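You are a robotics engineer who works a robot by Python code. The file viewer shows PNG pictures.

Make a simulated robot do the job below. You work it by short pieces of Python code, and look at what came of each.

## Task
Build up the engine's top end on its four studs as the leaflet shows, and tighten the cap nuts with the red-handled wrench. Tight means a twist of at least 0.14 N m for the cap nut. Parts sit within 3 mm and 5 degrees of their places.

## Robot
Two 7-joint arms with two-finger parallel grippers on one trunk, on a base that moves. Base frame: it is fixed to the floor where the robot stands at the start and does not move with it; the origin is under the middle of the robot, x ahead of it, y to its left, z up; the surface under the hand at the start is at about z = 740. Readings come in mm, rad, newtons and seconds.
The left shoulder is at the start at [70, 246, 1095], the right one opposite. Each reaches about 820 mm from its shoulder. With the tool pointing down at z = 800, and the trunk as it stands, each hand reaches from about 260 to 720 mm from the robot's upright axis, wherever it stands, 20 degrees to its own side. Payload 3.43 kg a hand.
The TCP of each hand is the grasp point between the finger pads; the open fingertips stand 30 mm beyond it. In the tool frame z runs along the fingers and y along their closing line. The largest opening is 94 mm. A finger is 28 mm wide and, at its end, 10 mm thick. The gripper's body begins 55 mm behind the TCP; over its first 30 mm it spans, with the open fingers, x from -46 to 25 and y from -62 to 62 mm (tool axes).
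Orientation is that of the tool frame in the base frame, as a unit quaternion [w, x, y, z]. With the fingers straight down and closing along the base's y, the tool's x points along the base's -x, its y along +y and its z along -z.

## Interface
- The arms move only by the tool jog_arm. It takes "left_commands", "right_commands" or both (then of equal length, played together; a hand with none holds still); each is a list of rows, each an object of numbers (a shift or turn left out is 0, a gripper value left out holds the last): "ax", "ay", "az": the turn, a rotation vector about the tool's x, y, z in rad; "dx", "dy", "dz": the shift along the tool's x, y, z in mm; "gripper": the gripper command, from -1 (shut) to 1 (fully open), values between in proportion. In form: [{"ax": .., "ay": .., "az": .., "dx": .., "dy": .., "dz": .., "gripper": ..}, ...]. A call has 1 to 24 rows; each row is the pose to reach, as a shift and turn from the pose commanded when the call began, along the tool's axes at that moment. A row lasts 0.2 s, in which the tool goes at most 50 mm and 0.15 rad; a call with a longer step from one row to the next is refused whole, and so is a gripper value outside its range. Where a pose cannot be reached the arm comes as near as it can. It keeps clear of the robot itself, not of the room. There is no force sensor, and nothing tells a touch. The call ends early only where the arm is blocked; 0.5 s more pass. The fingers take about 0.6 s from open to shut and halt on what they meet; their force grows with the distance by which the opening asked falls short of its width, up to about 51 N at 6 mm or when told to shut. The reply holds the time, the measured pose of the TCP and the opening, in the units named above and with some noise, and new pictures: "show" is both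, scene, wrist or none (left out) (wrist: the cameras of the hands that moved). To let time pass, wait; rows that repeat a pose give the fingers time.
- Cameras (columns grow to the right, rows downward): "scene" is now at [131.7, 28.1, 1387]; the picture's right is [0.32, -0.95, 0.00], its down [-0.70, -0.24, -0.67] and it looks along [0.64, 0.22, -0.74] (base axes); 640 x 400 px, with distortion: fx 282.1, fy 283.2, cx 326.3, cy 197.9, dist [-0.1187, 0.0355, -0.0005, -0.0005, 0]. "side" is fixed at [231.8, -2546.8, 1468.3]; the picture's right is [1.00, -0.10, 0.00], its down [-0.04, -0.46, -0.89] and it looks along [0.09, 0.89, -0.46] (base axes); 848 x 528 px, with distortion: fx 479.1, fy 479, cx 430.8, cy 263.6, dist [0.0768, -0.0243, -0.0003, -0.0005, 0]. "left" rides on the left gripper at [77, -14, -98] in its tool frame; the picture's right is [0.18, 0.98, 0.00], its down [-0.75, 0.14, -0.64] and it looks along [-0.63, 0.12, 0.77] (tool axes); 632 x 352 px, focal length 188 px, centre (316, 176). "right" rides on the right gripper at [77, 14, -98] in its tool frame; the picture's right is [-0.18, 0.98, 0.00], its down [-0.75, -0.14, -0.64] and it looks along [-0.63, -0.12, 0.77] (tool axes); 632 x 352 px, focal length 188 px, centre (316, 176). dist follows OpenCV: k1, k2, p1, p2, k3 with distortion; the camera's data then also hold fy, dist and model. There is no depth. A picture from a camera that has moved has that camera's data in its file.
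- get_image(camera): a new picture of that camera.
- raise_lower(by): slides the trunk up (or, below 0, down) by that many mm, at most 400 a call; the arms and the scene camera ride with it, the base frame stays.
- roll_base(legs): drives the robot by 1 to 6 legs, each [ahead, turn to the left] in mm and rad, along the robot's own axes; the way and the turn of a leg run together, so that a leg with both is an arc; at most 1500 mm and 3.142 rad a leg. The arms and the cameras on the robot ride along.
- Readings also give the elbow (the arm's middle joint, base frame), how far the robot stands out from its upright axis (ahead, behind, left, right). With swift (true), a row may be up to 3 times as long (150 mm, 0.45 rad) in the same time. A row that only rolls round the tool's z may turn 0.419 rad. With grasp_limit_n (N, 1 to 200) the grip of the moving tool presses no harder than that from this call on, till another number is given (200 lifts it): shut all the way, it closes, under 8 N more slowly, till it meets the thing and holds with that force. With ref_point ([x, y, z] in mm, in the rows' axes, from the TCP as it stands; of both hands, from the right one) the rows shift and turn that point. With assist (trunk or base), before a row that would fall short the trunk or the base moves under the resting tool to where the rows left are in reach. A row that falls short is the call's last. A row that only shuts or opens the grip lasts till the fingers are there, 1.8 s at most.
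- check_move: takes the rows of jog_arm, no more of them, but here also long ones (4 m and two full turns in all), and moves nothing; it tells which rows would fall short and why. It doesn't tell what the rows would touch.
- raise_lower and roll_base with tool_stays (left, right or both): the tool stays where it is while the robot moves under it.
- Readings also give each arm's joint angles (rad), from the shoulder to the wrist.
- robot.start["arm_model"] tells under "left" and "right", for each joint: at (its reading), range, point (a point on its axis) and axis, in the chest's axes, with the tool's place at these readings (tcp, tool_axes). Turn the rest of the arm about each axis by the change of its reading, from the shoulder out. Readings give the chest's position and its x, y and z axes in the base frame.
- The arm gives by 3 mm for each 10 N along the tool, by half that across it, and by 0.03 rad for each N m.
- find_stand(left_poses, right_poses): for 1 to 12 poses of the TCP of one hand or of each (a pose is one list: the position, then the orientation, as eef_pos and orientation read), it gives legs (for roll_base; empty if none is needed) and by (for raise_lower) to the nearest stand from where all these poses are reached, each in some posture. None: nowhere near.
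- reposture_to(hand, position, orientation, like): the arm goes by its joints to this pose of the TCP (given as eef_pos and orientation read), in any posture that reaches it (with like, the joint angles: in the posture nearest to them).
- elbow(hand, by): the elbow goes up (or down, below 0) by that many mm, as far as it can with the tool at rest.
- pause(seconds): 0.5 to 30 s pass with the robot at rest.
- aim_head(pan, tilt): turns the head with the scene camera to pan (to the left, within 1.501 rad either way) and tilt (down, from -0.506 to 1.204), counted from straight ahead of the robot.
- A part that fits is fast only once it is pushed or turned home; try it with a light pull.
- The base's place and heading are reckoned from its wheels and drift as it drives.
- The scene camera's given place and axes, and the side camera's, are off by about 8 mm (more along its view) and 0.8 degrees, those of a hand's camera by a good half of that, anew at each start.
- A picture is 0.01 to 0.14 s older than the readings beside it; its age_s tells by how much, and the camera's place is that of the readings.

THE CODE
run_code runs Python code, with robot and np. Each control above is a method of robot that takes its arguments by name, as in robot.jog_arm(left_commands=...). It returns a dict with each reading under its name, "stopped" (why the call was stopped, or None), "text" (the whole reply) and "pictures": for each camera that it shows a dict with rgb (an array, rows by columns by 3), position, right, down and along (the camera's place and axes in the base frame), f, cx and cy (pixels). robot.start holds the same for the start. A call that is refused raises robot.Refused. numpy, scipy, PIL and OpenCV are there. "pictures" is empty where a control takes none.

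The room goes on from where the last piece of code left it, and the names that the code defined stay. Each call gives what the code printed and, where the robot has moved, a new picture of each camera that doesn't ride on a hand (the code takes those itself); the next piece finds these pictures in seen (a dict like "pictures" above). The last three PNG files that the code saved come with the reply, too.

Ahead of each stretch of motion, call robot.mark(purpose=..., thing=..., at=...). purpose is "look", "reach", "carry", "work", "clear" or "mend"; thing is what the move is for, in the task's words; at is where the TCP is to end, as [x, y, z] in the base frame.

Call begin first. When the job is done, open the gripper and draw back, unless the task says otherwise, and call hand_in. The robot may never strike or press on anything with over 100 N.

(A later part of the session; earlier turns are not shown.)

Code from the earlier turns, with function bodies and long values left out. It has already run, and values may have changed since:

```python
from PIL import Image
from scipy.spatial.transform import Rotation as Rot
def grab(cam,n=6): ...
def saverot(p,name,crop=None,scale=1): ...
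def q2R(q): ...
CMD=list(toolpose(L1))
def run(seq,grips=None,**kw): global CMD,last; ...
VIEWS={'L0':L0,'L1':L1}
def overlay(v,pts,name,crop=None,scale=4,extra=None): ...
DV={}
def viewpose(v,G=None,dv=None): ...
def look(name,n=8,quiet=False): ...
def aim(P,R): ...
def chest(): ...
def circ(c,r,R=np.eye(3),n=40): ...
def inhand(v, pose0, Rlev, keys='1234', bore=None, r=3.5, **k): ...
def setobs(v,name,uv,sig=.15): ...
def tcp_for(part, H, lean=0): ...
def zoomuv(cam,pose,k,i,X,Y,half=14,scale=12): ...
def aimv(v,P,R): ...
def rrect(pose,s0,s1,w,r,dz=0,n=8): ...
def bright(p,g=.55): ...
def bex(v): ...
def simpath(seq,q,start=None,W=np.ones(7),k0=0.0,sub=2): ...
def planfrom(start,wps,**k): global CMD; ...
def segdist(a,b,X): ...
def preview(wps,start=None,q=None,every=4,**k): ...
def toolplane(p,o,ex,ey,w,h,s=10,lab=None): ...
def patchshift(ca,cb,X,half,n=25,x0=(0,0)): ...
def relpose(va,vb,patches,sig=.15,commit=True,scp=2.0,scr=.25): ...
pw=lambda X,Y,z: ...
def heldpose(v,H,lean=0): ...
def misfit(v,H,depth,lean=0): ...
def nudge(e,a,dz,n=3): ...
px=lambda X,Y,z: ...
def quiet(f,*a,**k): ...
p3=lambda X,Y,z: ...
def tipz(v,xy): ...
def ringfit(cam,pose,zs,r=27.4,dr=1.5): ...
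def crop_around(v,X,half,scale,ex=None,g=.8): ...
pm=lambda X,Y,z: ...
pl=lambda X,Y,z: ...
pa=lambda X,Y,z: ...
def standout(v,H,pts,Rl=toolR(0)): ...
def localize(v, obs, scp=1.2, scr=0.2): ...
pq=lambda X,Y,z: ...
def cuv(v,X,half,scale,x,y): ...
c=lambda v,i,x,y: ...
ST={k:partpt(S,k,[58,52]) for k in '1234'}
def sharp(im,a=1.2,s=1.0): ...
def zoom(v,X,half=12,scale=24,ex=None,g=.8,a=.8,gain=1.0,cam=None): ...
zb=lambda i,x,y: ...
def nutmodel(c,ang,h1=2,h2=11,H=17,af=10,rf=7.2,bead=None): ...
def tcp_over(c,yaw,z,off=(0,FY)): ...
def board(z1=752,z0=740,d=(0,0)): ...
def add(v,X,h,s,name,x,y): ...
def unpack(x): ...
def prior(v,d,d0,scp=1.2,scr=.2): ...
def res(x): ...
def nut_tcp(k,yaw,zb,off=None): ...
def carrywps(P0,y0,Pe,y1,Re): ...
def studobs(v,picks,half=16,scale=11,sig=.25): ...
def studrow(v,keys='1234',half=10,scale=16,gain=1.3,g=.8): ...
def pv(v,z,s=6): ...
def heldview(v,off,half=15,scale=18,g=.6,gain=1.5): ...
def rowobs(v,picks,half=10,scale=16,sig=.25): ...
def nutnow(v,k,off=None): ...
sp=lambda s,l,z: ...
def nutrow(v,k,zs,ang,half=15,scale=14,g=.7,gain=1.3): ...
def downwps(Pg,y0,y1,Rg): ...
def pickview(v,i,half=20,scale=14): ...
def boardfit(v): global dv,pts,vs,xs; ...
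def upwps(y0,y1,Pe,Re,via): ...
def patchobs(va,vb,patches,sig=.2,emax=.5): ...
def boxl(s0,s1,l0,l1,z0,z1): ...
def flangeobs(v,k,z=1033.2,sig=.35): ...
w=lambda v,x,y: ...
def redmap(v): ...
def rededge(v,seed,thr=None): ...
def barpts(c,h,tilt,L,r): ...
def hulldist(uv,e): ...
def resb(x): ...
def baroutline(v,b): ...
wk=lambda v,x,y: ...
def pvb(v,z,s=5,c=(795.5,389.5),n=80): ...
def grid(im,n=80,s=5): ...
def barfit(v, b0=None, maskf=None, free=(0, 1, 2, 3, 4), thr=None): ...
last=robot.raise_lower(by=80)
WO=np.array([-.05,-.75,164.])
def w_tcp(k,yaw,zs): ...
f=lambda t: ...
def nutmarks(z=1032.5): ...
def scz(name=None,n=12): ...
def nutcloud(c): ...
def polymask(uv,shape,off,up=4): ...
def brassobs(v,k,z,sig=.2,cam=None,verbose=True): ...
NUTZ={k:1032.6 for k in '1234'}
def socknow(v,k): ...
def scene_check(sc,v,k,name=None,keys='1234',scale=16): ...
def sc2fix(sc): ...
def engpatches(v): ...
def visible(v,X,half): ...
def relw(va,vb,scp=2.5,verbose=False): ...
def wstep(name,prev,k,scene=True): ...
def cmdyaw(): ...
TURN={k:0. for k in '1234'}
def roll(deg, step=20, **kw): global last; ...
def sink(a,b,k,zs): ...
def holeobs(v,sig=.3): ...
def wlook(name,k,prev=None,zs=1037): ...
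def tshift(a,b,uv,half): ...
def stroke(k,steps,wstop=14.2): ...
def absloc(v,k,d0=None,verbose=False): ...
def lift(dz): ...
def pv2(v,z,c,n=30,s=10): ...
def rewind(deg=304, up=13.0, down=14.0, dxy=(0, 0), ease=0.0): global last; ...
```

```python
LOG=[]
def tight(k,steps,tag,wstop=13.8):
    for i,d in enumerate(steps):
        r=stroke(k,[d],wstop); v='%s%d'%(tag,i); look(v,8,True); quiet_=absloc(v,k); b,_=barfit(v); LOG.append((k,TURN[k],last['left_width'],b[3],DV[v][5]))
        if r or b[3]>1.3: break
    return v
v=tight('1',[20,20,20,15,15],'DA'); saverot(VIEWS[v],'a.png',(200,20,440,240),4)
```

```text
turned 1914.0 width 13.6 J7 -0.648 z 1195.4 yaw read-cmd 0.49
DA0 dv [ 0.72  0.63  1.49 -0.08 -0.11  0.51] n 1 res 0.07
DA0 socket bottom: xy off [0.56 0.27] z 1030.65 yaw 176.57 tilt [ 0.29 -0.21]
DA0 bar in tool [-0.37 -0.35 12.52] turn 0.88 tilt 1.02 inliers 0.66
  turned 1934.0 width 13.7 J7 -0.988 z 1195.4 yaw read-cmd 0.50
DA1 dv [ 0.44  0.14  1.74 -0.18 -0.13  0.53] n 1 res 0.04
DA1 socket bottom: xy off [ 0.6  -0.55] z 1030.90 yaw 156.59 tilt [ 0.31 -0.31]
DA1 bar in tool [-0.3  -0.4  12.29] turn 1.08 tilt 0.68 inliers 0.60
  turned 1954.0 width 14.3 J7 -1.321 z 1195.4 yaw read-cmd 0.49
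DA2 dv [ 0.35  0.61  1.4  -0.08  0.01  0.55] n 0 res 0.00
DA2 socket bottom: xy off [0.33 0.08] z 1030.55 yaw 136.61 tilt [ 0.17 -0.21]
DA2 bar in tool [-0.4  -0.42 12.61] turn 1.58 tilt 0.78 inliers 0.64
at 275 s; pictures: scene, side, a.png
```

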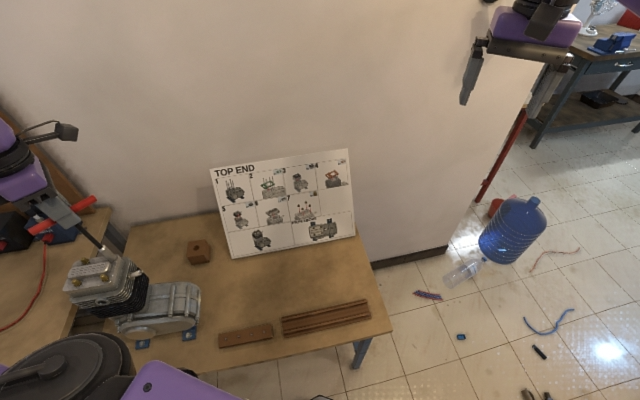

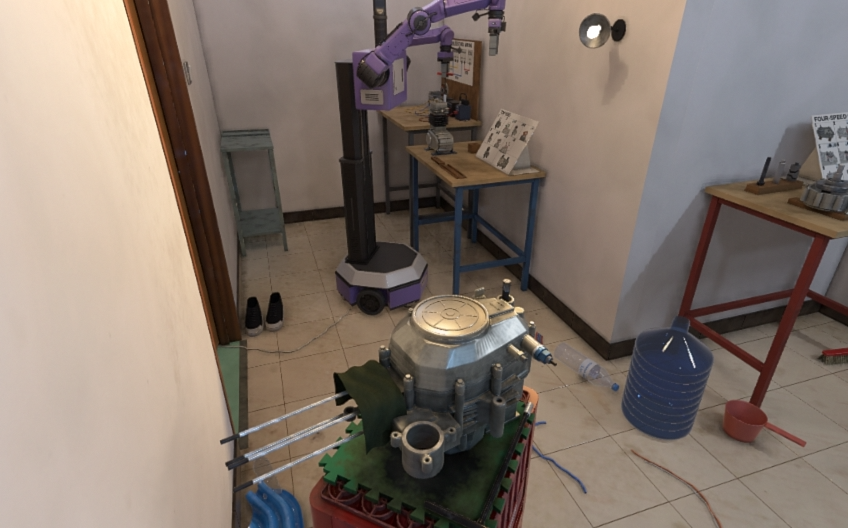

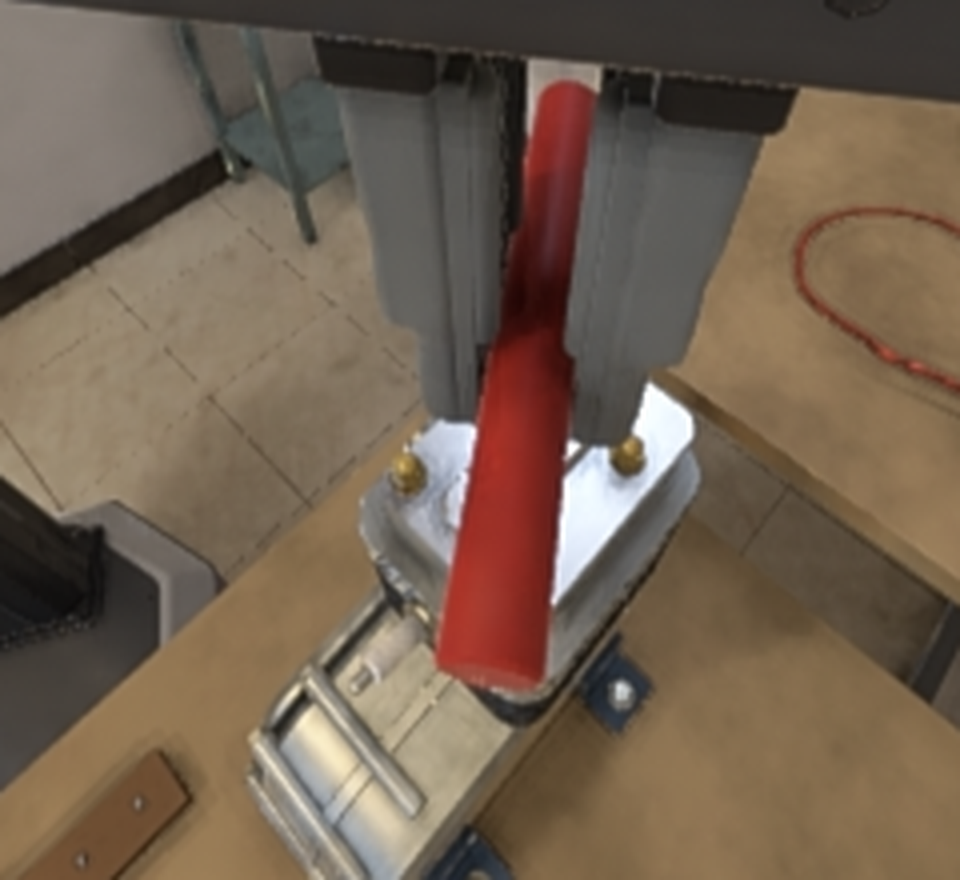

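```python
NUTZ['1']=1027.6+.4; WO[2]=162.9
def hop(k,yaw,zs=1055.5,up_z=1061.,d=(.3,.9,1.0)):
    # ease off, lift clear, cross to nut k while winding back to yaw; one call
    global last
    P0=CMD[0].copy(); R=CMD[1].copy(); y0=cmdyaw()%360
    if y0<40: y0+=360
    Pt,Rt=w_tcp(k,yaw,zs); Pe,_=aim(Pt-np.array(d),Rt); zt=Pe[2]+up_z-zs; tot=yaw-y0
    T=lambda P,a:dict(zip(('dx','dy','dz'),map(float,R.T@(np.array(P)-P0))),az=-float(np.radians(a)))
    rows=[T(P0,5),T(P0+[0,0,8],5),T(P0+[0,0,20],5),T(np.r_[P0[:2],zt],12)]
    n=max(5,int(np.ceil((tot-12)/22.))); 
    for i in range(1,n+1):
        f_=i/n; s_=f_*f_*(3-2*f_); rows.append(T(np.r_[P0[:2]+(Pe[:2]-P0[:2])*s_,zt],12+(tot-12)*f_))
    rows+=[T((np.r_[Pe[:2],zt]+Pe)/2,tot),T(Pe,tot)]
    last=robot.jog_arm(left_commands=rows,swift=True)
    CMD[0]=Pe; CMD[1]=R@Rot.from_euler('z',-tot,degrees=True).as_matrix()
    if last['stopped']: print('STOPPED',last['stopped'],last['text'])
    print('  hover: read-cmd',np.array(last['left_eef_pos'])-Pe,'yaw',round(cmdyaw(),1),'w',last['left_width'],'q',last['left_joint angles'],'t',last['t'])
robot.mark(purpose='work',thing='near left cap nut, with the red-handled wrench',at=[550,483,1200])
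hop('3',344)
look('DB',12,True); absloc('DB','3',[.3,.9,1,0,0,0],True); barfit('DB')
VIEWS['sDB']=grab('scene',16); scene_check(VIEWS['sDB'],'DB','3','b.png','24'); saverot(VIEWS['DB'],'a.png',(200,0,440,220),4)
```

```text
hover: read-cmd [1.61 0.49 0.91] yaw -16.0 w 13.6 q [1.545, 2.299, 2.039, 1.967, 0.709, 2.601, 1.81] t 278.3
   nut 2 shift -0.10 -0.00 e 0.29
DB dv [ 0.08  1.66  1.51  0.05  0.13 -0.02] n 1 res 0.07
DB socket bottom: xy off [-0.07  0.51] z 1056.01 yaw 343.97 tilt [ 0.05 -0.09]
DB bar in tool [-0.42 -0.68 12.33] turn -0.30 tilt 0.65 inliers 0.69
scene shift [1.   0.43]
at 278 s; pictures: scene, side, b.png, a.png
```

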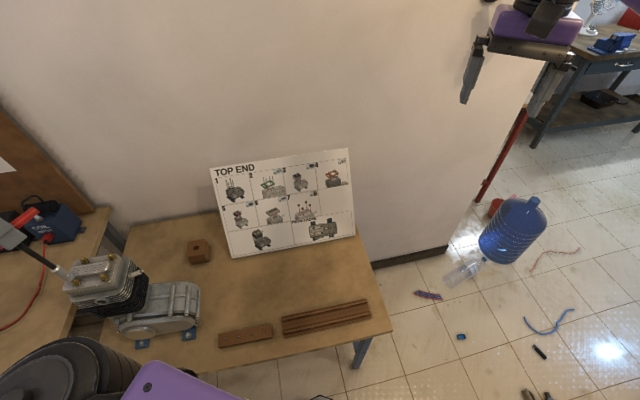

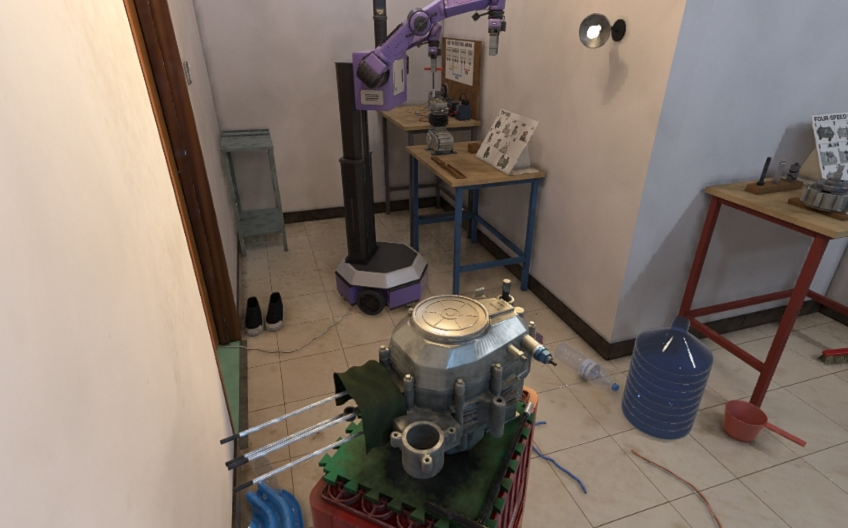

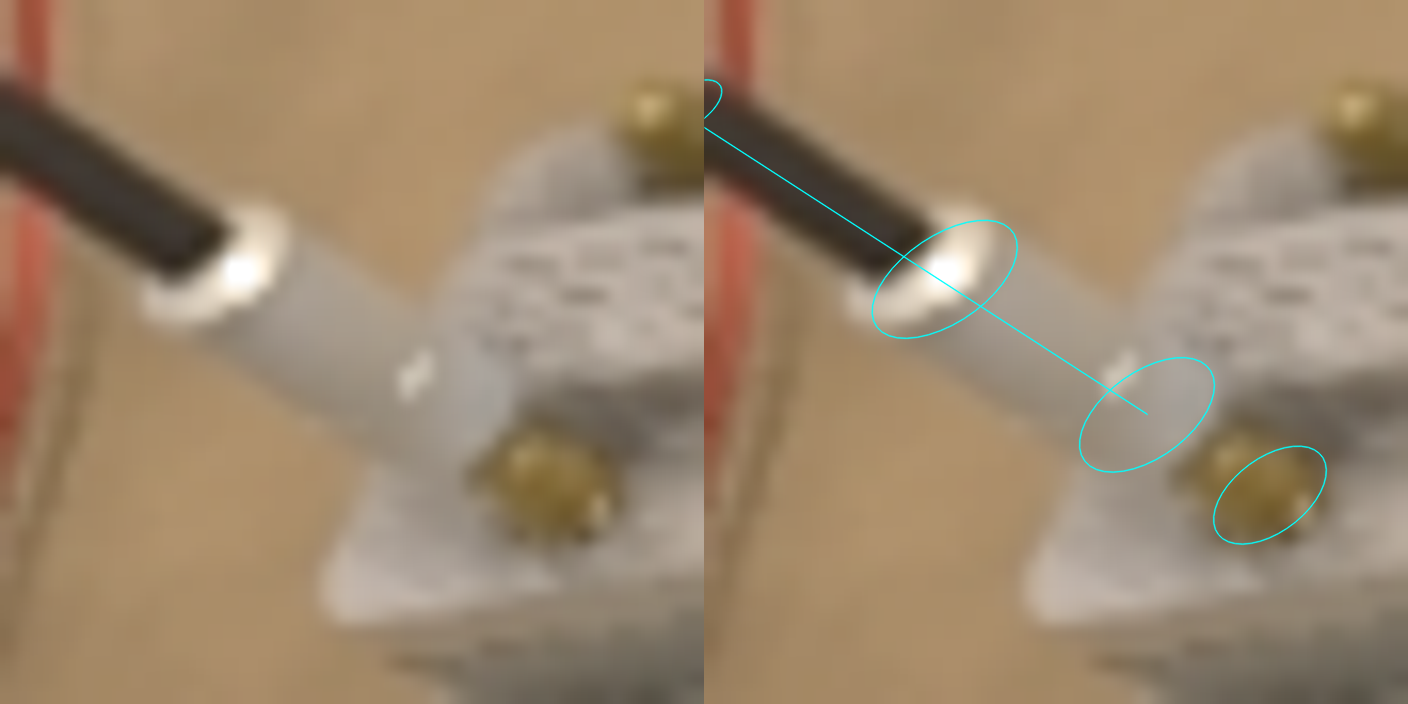

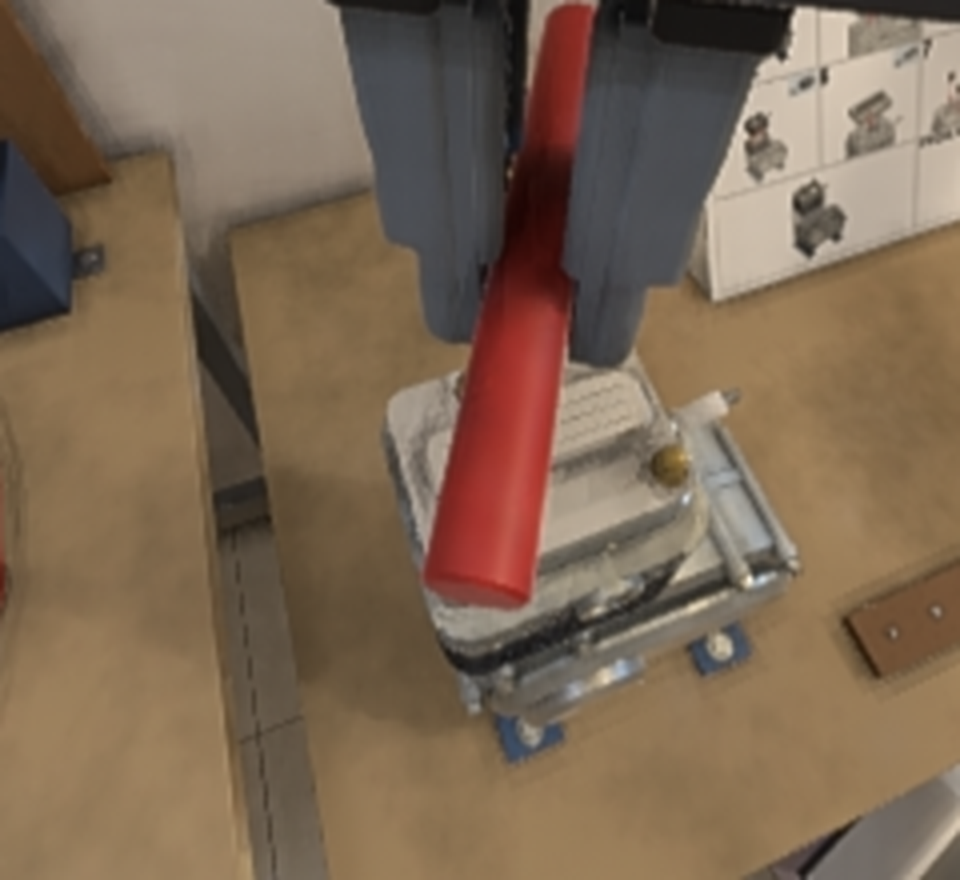

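```python
def seton(v,k,zs=1036.6):
    c=socknow(v,k); P=CMD[0].copy(); R=CMD[1].copy(); e=np.r_[(ST[k][:2]-c[:2])*.7,0]; dz=c[2]-zs-.4
    run([(P+e-[0,0,dz*f_],R) for f_ in (.2,.5,.75,.92,1)])
    print('  set on: z read-cmd %.1f'%(last['left_eef_pos'][2]-CMD[0][2]))
seton('DB','3')
look('DC',12,True); relw('DB','DC'); socknow('DC','3'); barfit('DC')
VIEWS['sDC']=grab('scene',16); scene_check(VIEWS['sDC'],'DC','3','b.png','24');
```

```text
DB socket bottom: xy off [-0.07  0.51] z 1056.01 yaw 343.97 tilt [ 0.05 -0.09]
  set on: z read-cmd 1.8
DC dv [0.44 0.64 2.02 0.29 0.34 0.01] +- [0.4  0.34 0.58 0.06 0.09 0.11] res px [0.29 1.32 1.56 0.41]
DC dv [0.44 0.64 2.02 0.29 0.34 0.01] patches 4
DC socket bottom: xy off [-0.28 -0.16] z 1037.51 yaw 344.00 tilt [-0.16  0.15]
DC bar in tool [-0.36 -0.69 12.3 ] turn -0.35 tilt 0.12 inliers 0.71
scene shift [0.9  0.38]
at 280 s; pictures: scene, side, b.png
```

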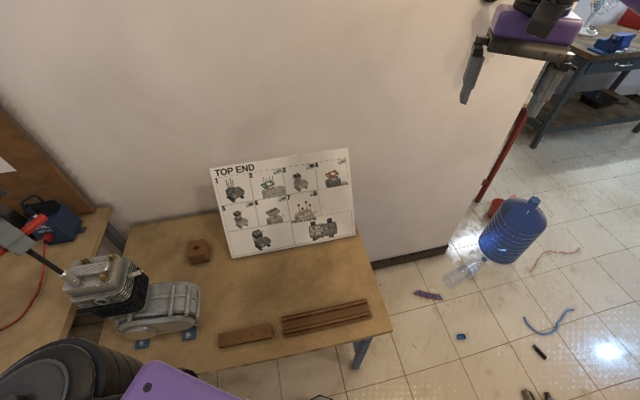

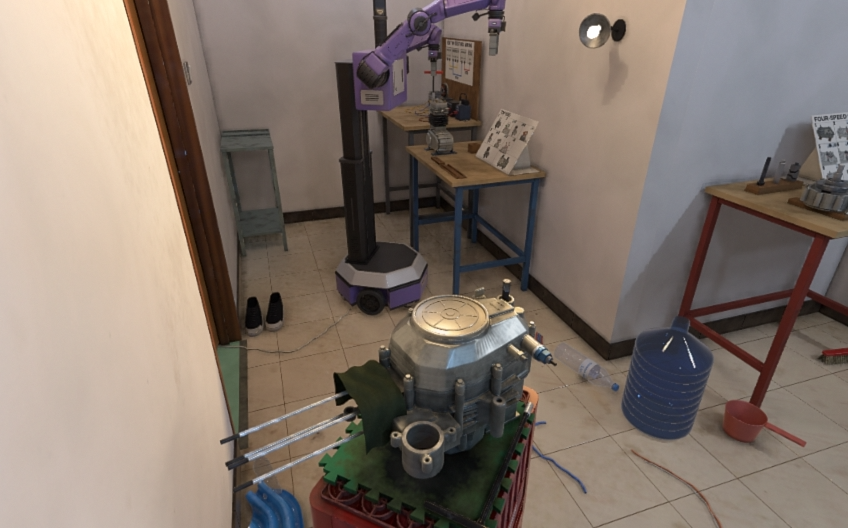

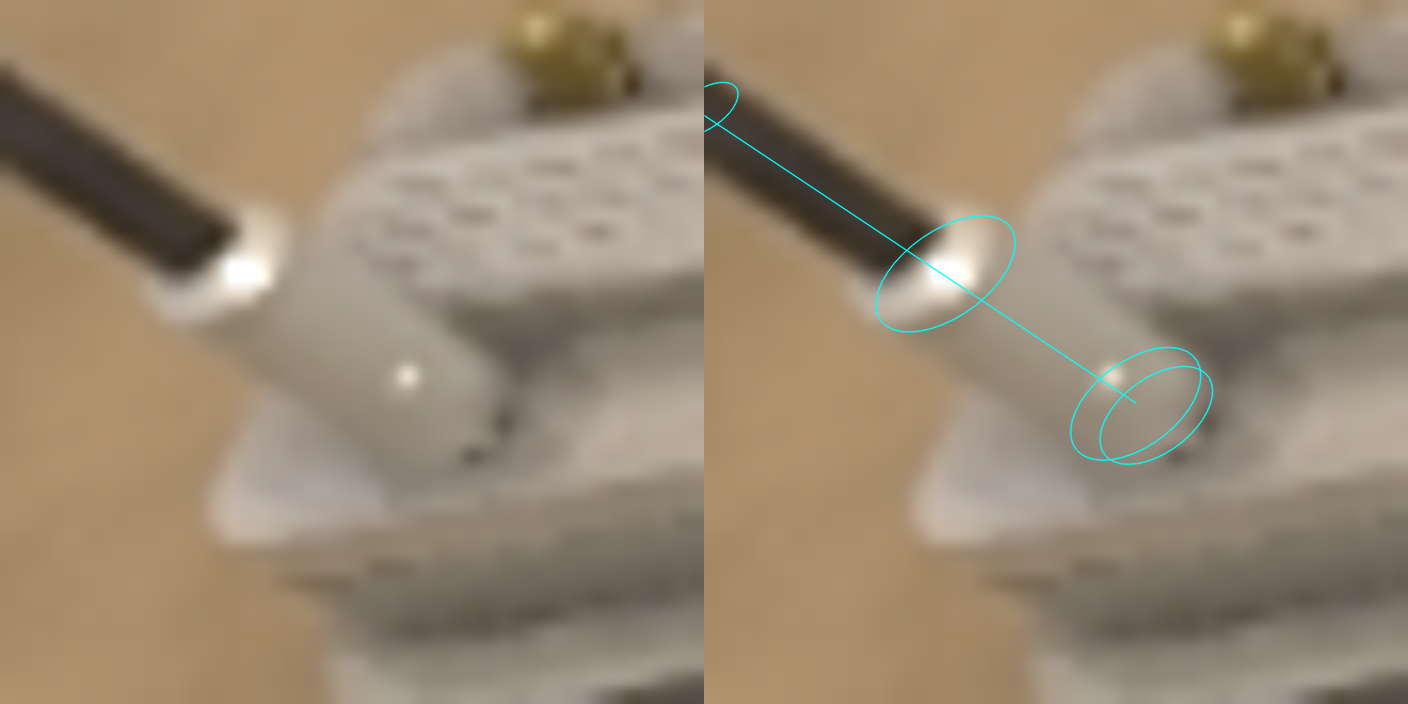

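```python
def spin(k,deg):
    global last
    n=int(np.ceil(np.radians(deg)/.41))+1; wv=np.ones(n); wv[0]=.5; wv[-1]=.5; a=np.radians(deg)*np.cumsum(wv)/wv.sum()
    last=robot.jog_arm(left_commands=[{'az':float(x)} for x in a]); CMD[1]=CMD[1]@Rot.from_euler('z',deg,degrees=True).as_matrix(); TURN[k]+=deg
    R=q2R(last['left_orientation']); e=(np.degrees(np.arctan2(-R[1,0],-R[0,0]))-cmdyaw()+180)%360-180
    print('  turned',TURN[k],'width',last['left_width'],'J7',last['left_joint angles'][6],'z read-cmd %.1f'%(last['left_eef_pos'][2]-CMD[0][2]),'yaw read-cmd %.2f'%e,'t',last['t'])
    if last['stopped']: print('STOPPED',last['stopped'],last['text'])
    return not last['stopped'] and abs(e)<1.5 and last['left_width']<13.75
def rundown(k,first,n):
    ok=spin(k,first) if first else True
    for i in range(n):
        if not ok: return False
        rewind(304,13,13.8); TURN[k]-=4
        if last['stopped'] or last['left_eef_pos'][2]-CMD[0][2]>4: print('socket not home?'); return False
        ok=spin(k,304)
    return ok
ok=rundown('3',270,1)
look('DD',12,True); absloc('DD','3'); barfit('DD'); VIEWS['sDD']=grab('scene',16); sink(VIEWS['sDC'],VIEWS['sDD'],'3',1037); print(ok)
```

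```text
turned 270.0 width 13.6 J7 -2.609 z read-cmd 0.8 yaw read-cmd -0.26 t 282.7
  set on: z read-cmd 1.6 yaw 18.0 q [1.651, 2.299, 1.939, 2.0, 0.632, 2.613, 2.398] t 286.9
  turned 570.0 width 13.6 J7 -2.608 z read-cmd -0.2 yaw read-cmd 0.06 t 290.2
DD dv [-0.17  0.95  1.68 -0.18 -0.02  0.07] n 4 res 0.26
DD socket bottom: xy off [ 1.03 -0.61] z 1036.38 yaw 74.05 tilt [ 0.21 -0.32]
DD bar in tool [ 0.43 -0.7  11.28] turn -0.09 tilt 0.12 inliers 0.72
   scene: dz -1.37 lateral 0.09 (ref shift [-0.03 -0.02])
True
at 290 s; pictures: scene, side
```

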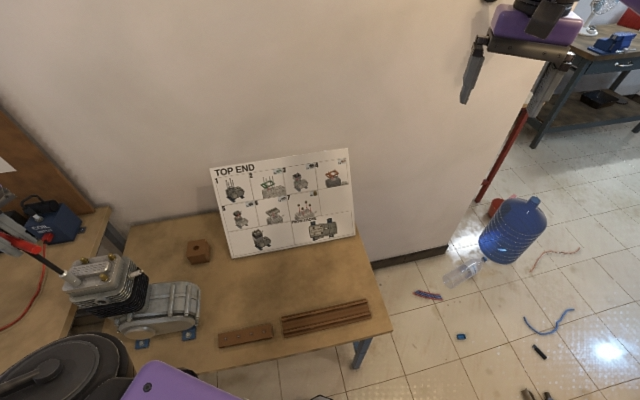

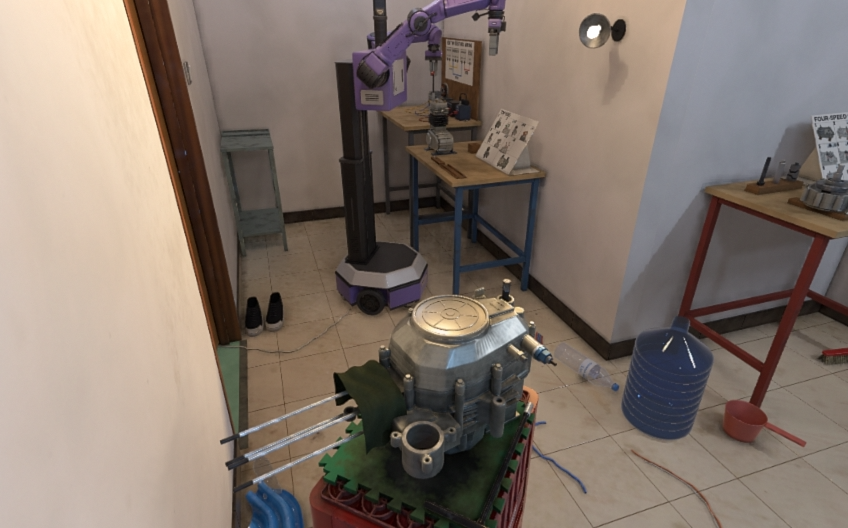

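```python
ok=rundown('3',0,3)
look('DE',12,True); absloc('DE','3'); barfit('DE'); VIEWS['sDE']=grab('scene',16); sink(VIEWS['sDC'],VIEWS['sDE'],'3',1037); print(ok)
```

```text
set on: z read-cmd 1.7 yaw 18.0 q [1.653, 2.304, 1.936, 2.004, 0.648, 2.599, 2.409] t 294.7
  turned 870.0 width 13.6 J7 -2.604 z read-cmd 0.3 yaw read-cmd -0.17 t 298.0
  set on: z read-cmd 1.2 yaw 18.0 q [1.669, 2.297, 1.932, 2.002, 0.611, 2.63, 2.382] t 302.5
  turned 1170.0 width 13.6 J7 -2.601 z read-cmd 0.6 yaw read-cmd 0.15 t 305.7
  set on: z read-cmd 1.9 yaw 18.0 q [1.646, 2.302, 1.943, 1.998, 0.646, 2.604, 2.403] t 310.0
  turned 1470.0 width 13.6 J7 -2.595 z read-cmd 1.1 yaw read-cmd 0.15 t 313.5
DE dv [ 0.48  1.49  1.39 -0.06  0.1   0.18] n 4 res 0.21
DE socket bottom: xy off [1.33 0.28] z 1033.68 yaw 74.17 tilt [ 0.08 -0.2 ]
DE bar in tool [ 0.39 -0.72 11.33] turn -0.19 tilt 0.02 inliers 0.71
   scene: dz -3.46 lateral 0.07 (ref shift [0.42 0.3 ])
True
at 313 s; pictures: scene, side
```

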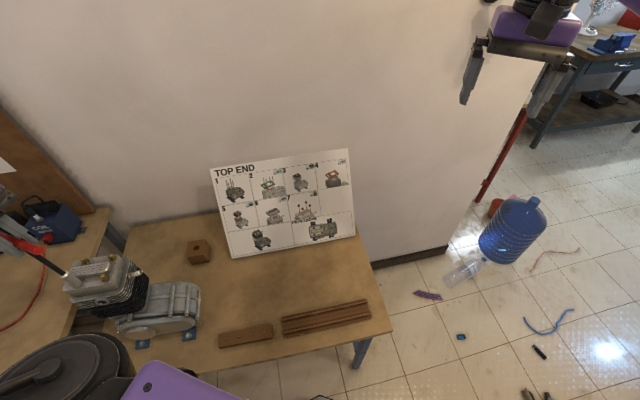

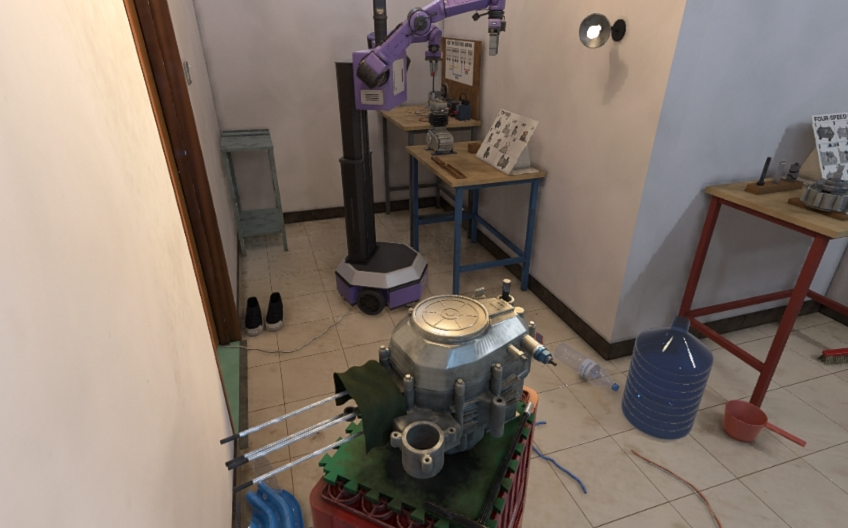

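```python
NV=[0]
def feel(k):
    NV[0]+=1; v='F%d'%NV[0]; look(v,8,True); DV[v]=np.array([.3,.9,1.4,0,0,0]); b,_=barfit(v); return b[3],v
def sixth(k):
    rewind(304,13,13.8); TURN[k]-=4
    if last['stopped'] or last['left_eef_pos'][2]-CMD[0][2]>4: print('socket not home?'); return None
    for d in (120,100,84):
        spin(k,d); lag,v=feel(k)
        if lag>.1 or last['left_width']>13.75: break
    return lag
lag=sixth('3')
```

```text
set on: z read-cmd 1.2 yaw 18.0 q [1.656, 2.304, 1.929, 2.004, 0.644, 2.597, 2.407] t 317.7
  turned 1586.0 width 13.6 J7 0.548 z read-cmd 1.8 yaw read-cmd -0.18 t 319.5
F1 bar in tool [-0.52 -0.48 14.26] turn 0.07 tilt -0.40 inliers 0.48
  turned 1686.0 width 13.6 J7 -1.143 z read-cmd 1.5 yaw read-cmd -0.15 t 321.2
F2 bar in tool [-0.29 -0.43 12.02] turn 0.04 tilt 1.22 inliers 0.62
  turned 1770.0 width 13.6 J7 -2.599 z read-cmd 1.4 yaw read-cmd 0.06 t 322.8
F3 bar in tool [ 0.39 -0.72 11.19] turn 0.00 tilt 0.61 inliers 0.71
at 323 s; pictures: scene, side
```

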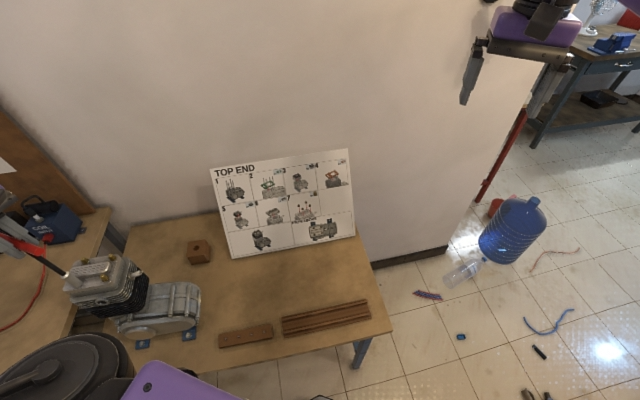

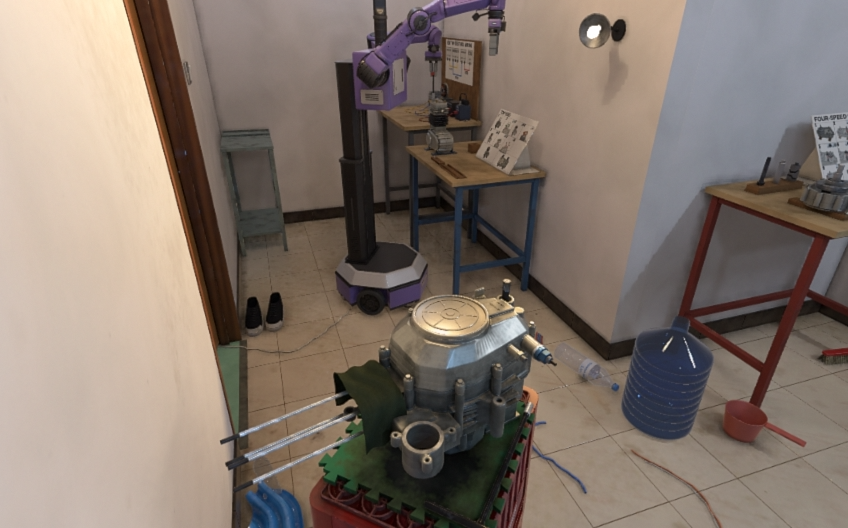

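```python
def final(k,back=244,first=94):
    rewind(back,13,13.3,ease=4); TURN[k]-=4
    if last['stopped'] or last['left_eef_pos'][2]-CMD[0][2]>4: print('socket not home?'); return None
    lag0,v=feel(k); left=back+8; d=first
    while left>0:
        d=min(d,left); spin(k,d); left-=d; lag,v=feel(k); dl=lag+.2
        if last['left_width']>=14.0 or dl>1.6: break
        d=float(np.clip((1.25-dl)/.0105+14,12,100)) if dl>.3 else 90
    return v
v=final('3'); absloc(v,'3'); saverot(VIEWS[v],'a.png',(200,0,440,220),4)
```

```text
set on: z read-cmd 1.0 yaw -42.0 q [1.639, 2.309, 1.934, 2.004, 0.67, 2.571, 1.381] t 327.0
F4 bar in tool [-0.27 -0.74 12.5 ] turn -0.32 tilt 0.63 inliers 0.70
  turned 1860.0 width 13.7 J7 -0.07 z read-cmd 0.8 yaw read-cmd 0.30 t 329.0
F5 bar in tool [-0.91 -0.58 12.63] turn 0.37 tilt 1.29 inliers 0.68
  turned 1938.3812869999879 width 34.2 J7 -1.332 z read-cmd 0.9 yaw read-cmd 2.33 t 330.8
F6 bar in tool [-18.26   9.12  17.64] turn 31.44 tilt -6.46 inliers 0.55
F6 dv [ 0.86  0.35  1.05 -0.13  0.1   2.3 ] n 3 res 0.19
F6 socket bottom: xy off [ 1.36 -0.23] z 1032.24 yaw 147.90 tilt [ 0.09 -0.26]
at 331 s; pictures: scene, side, a.png
```

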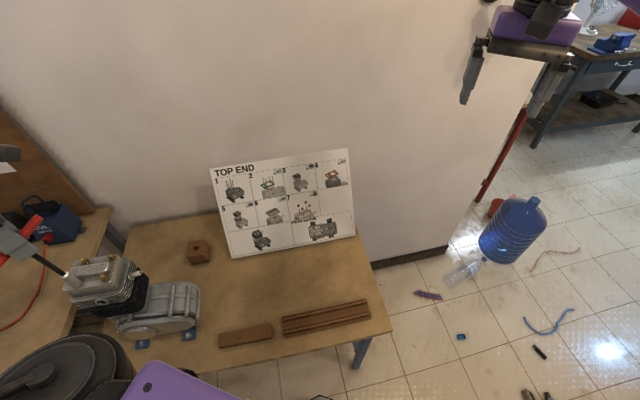

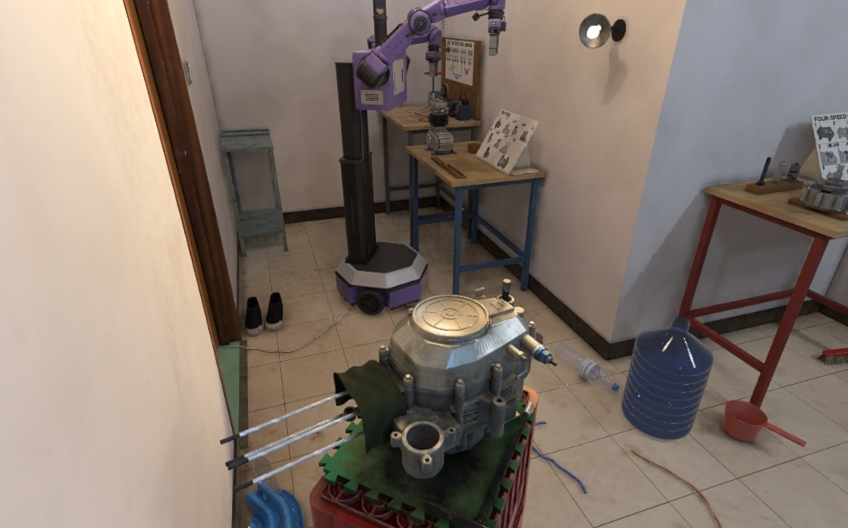

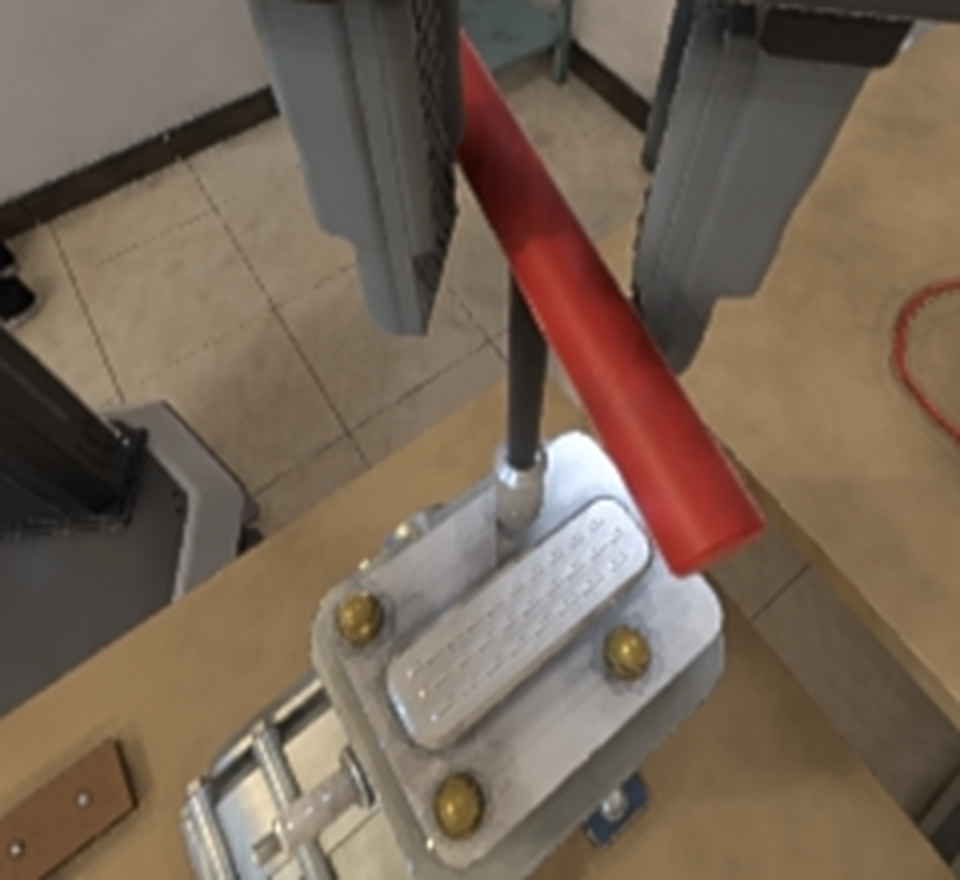

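```python
b,bw=barfit('F6',[0,-.5,12,32,0]); 
Image.fromarray(np.hstack([zoom('F6',bw[:3]-[0,0,30],90,4,None,a=.3),zoom('F6',bw[:3]-[0,0,30],90,4,[baroutline('F6',bw),np.array([bw[:3],np.r_[ST['3'][:2],1030]]),circ(np.r_[ST['3'][:2],1030],8.5),circ(np.r_[ST['3'][:2],1066],8.5)],a=.3)])).save('b.png')
print(bw,ST['3'])
Image.fromarray(np.hstack([zoom('F6',np.r_[ST['3'][:2],1045],16,16,None,a=.6),zoom('F6',np.r_[ST['3'][:2],1045],16,16,[circ(np.r_[ST['3'][:2],1030],8.5),circ(np.r_[ST['3'][:2],1066],8.5)],a=.6)])).save('a.png')
```

```text
F6 bar in tool [-1.71 -0.83 15.06] turn 32.77 tilt -2.84 inliers 0.77
[ 550.23  484.69 1180.06  180.67   -2.84  108.38    6.71] [ 550.47  483.3  1036.23]
at 331 s; pictures: b.png, a.png
```

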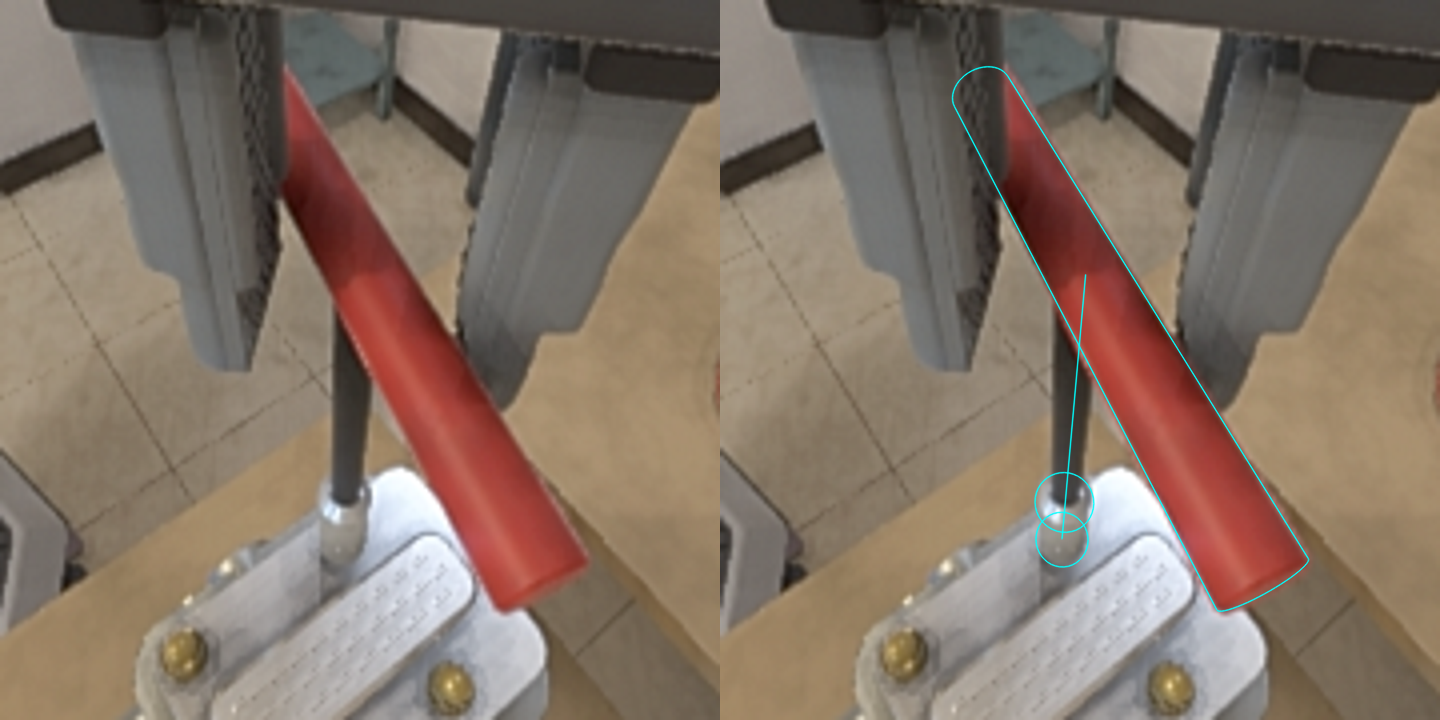

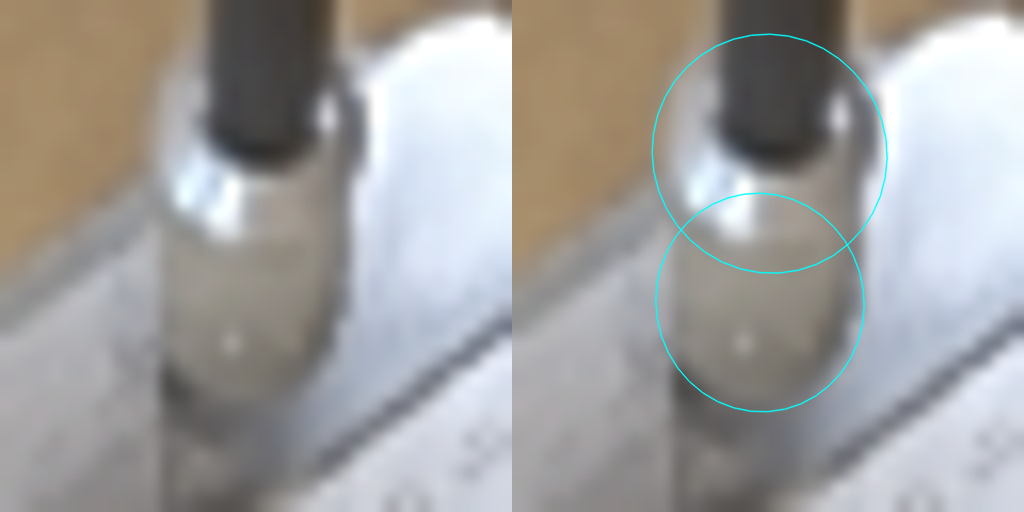

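```python
robot.mark(purpose='mend',thing='grip on the red-handled wrench',at=np.round(CMD[0]).tolist())
tot=36.3
last=robot.jog_arm(left_commands=[{'az':-float(np.radians(tot*f_)),'gripper':-1} for f_ in (.15,.35,.55,.75,.9,1,1)],grasp_limit_n=15)
CMD[1]=CMD[1]@Rot.from_euler('z',-tot,degrees=True).as_matrix(); TURN['3']-=tot
print(last['stopped'],last['left_width'],cmdyaw())
look('DF',12,True); absloc('DF','3'); barfit('DF'); saverot(VIEWS['DF'],'a.png',(200,0,440,220),4)
Image.fromarray(np.vstack([np.hstack([overlay(v,[],None,cr,10) for v in ('CZ','F2','F5','DF')]) for cr in [(280,200,320,225),(300,60,340,85)]])).save('b.png')
```

```text
None 13.8 -178.08083437934147
DF dv [ 1.38  0.16  0.96 -0.09 -0.07  0.32] n 3 res 0.20
DF socket bottom: xy off [ 1.9  -0.23] z 1032.15 yaw 182.23 tilt [ 0.25 -0.23]
DF bar in tool [-1.54 -0.37 12.32] turn 0.72 tilt 1.11 inliers 0.69
at 333 s; pictures: scene, side, a.png, b.png
```

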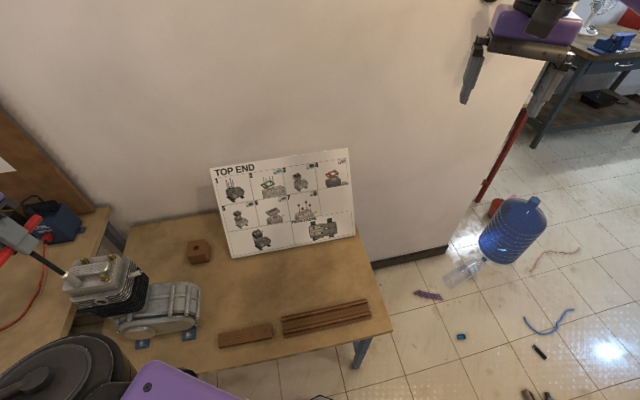

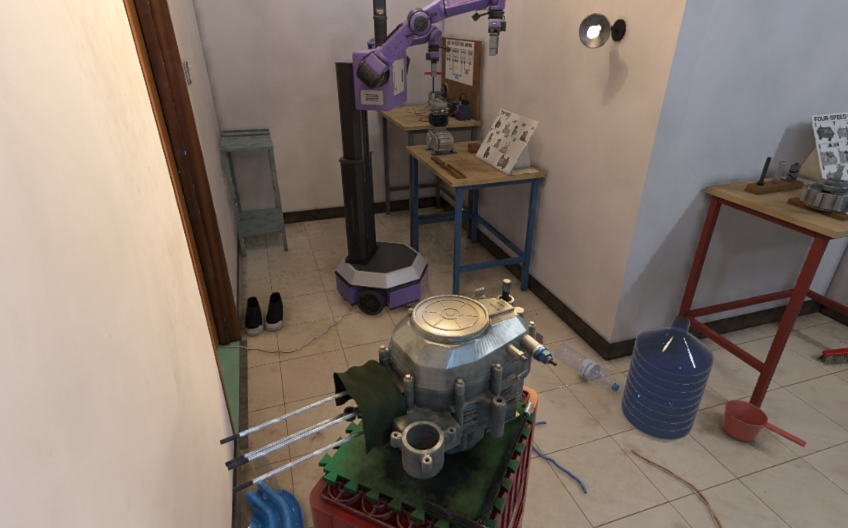

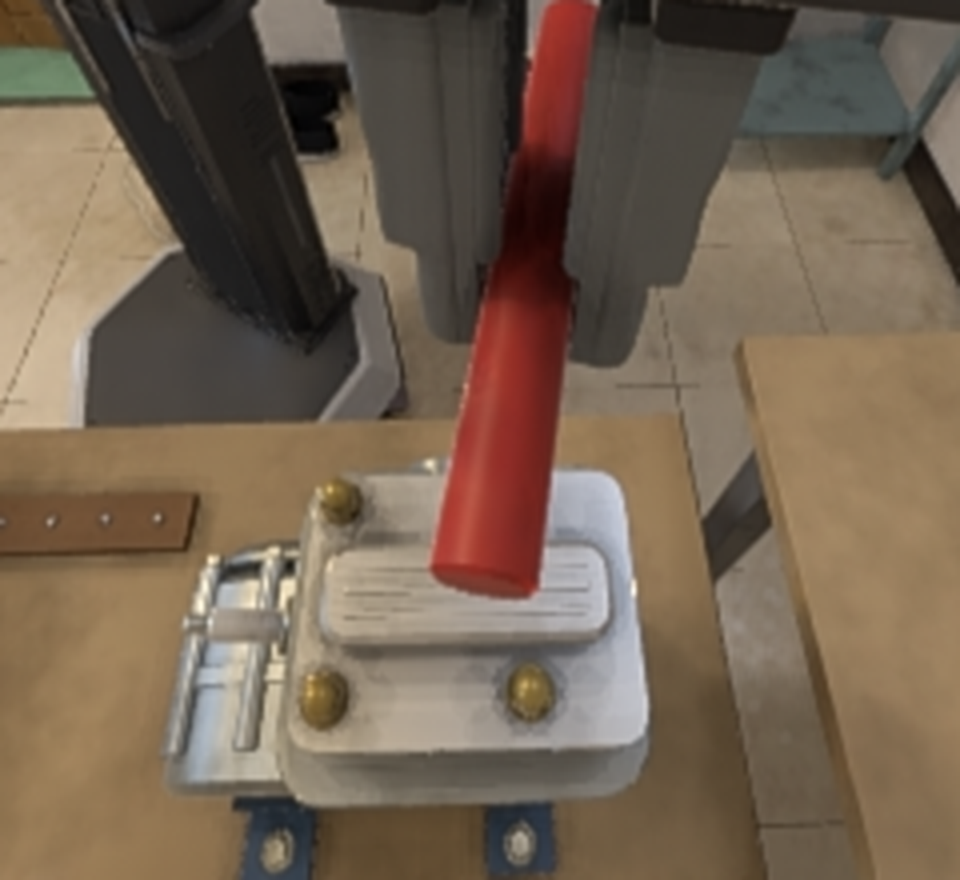

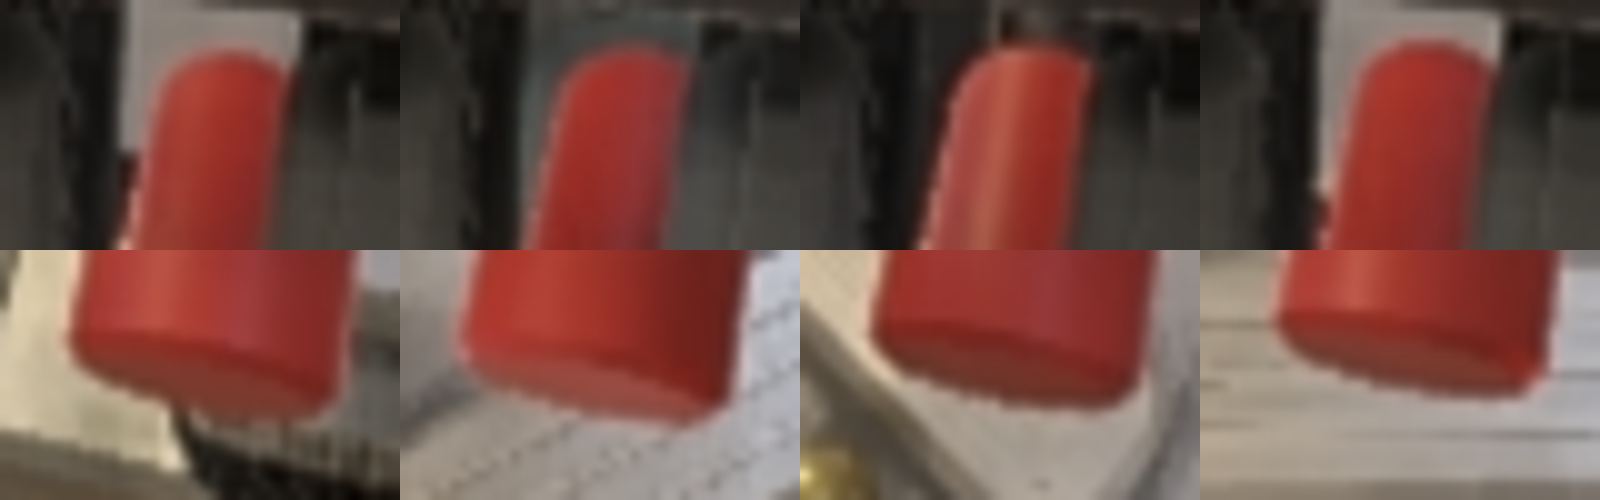

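```python
NUTZ['3']=1028.0
P,R=viewpose('DF'); print('socket in tool',R.T@(np.r_[ST['3'][:2],1032]-P)); WO[0]=-1.6
robot.mark(purpose='work',thing='near right cap nut, with the red-handled wrench',at=[564,427,1200])
hop('2',350,d=(.2,1.3,1.4))
look('DG',12,True); absloc('DG','2',[.2,1.3,1.4,0,0,0],True); barfit('DG')
VIEWS['sDG']=grab('scene',16); scene_check(VIEWS['sDG'],'DG','2','b.png','134'); saverot(VIEWS['DG'],'a.png',(200,0,440,220),4)
```

```text
socket in tool [ -1.94  -1.06 163.04]
  hover: read-cmd [3.31 0.42 0.75] yaw -10.0 w 13.4 q [1.534, 2.257, 2.066, 2.105, 0.826, 2.546, 2.155] t 336.0
   nut 3 shift -0.00 -0.10 e 0.28
   nut 4 shift -0.10 -0.00 e 0.49
DG dv [ 0.46  1.31  1.03  0.02 -0.1   0.07] n 2 res 0.09
DG socket bottom: xy off [ 1.07 -0.33] z 1055.14 yaw 350.06 tilt [ 0.28 -0.12]
DG bar in tool [-1.43 -0.73 11.71] turn -0.24 tilt 0.93 inliers 0.66
scene shift [0.7  0.38]
at 336 s; pictures: scene, side, b.png, a.png
```

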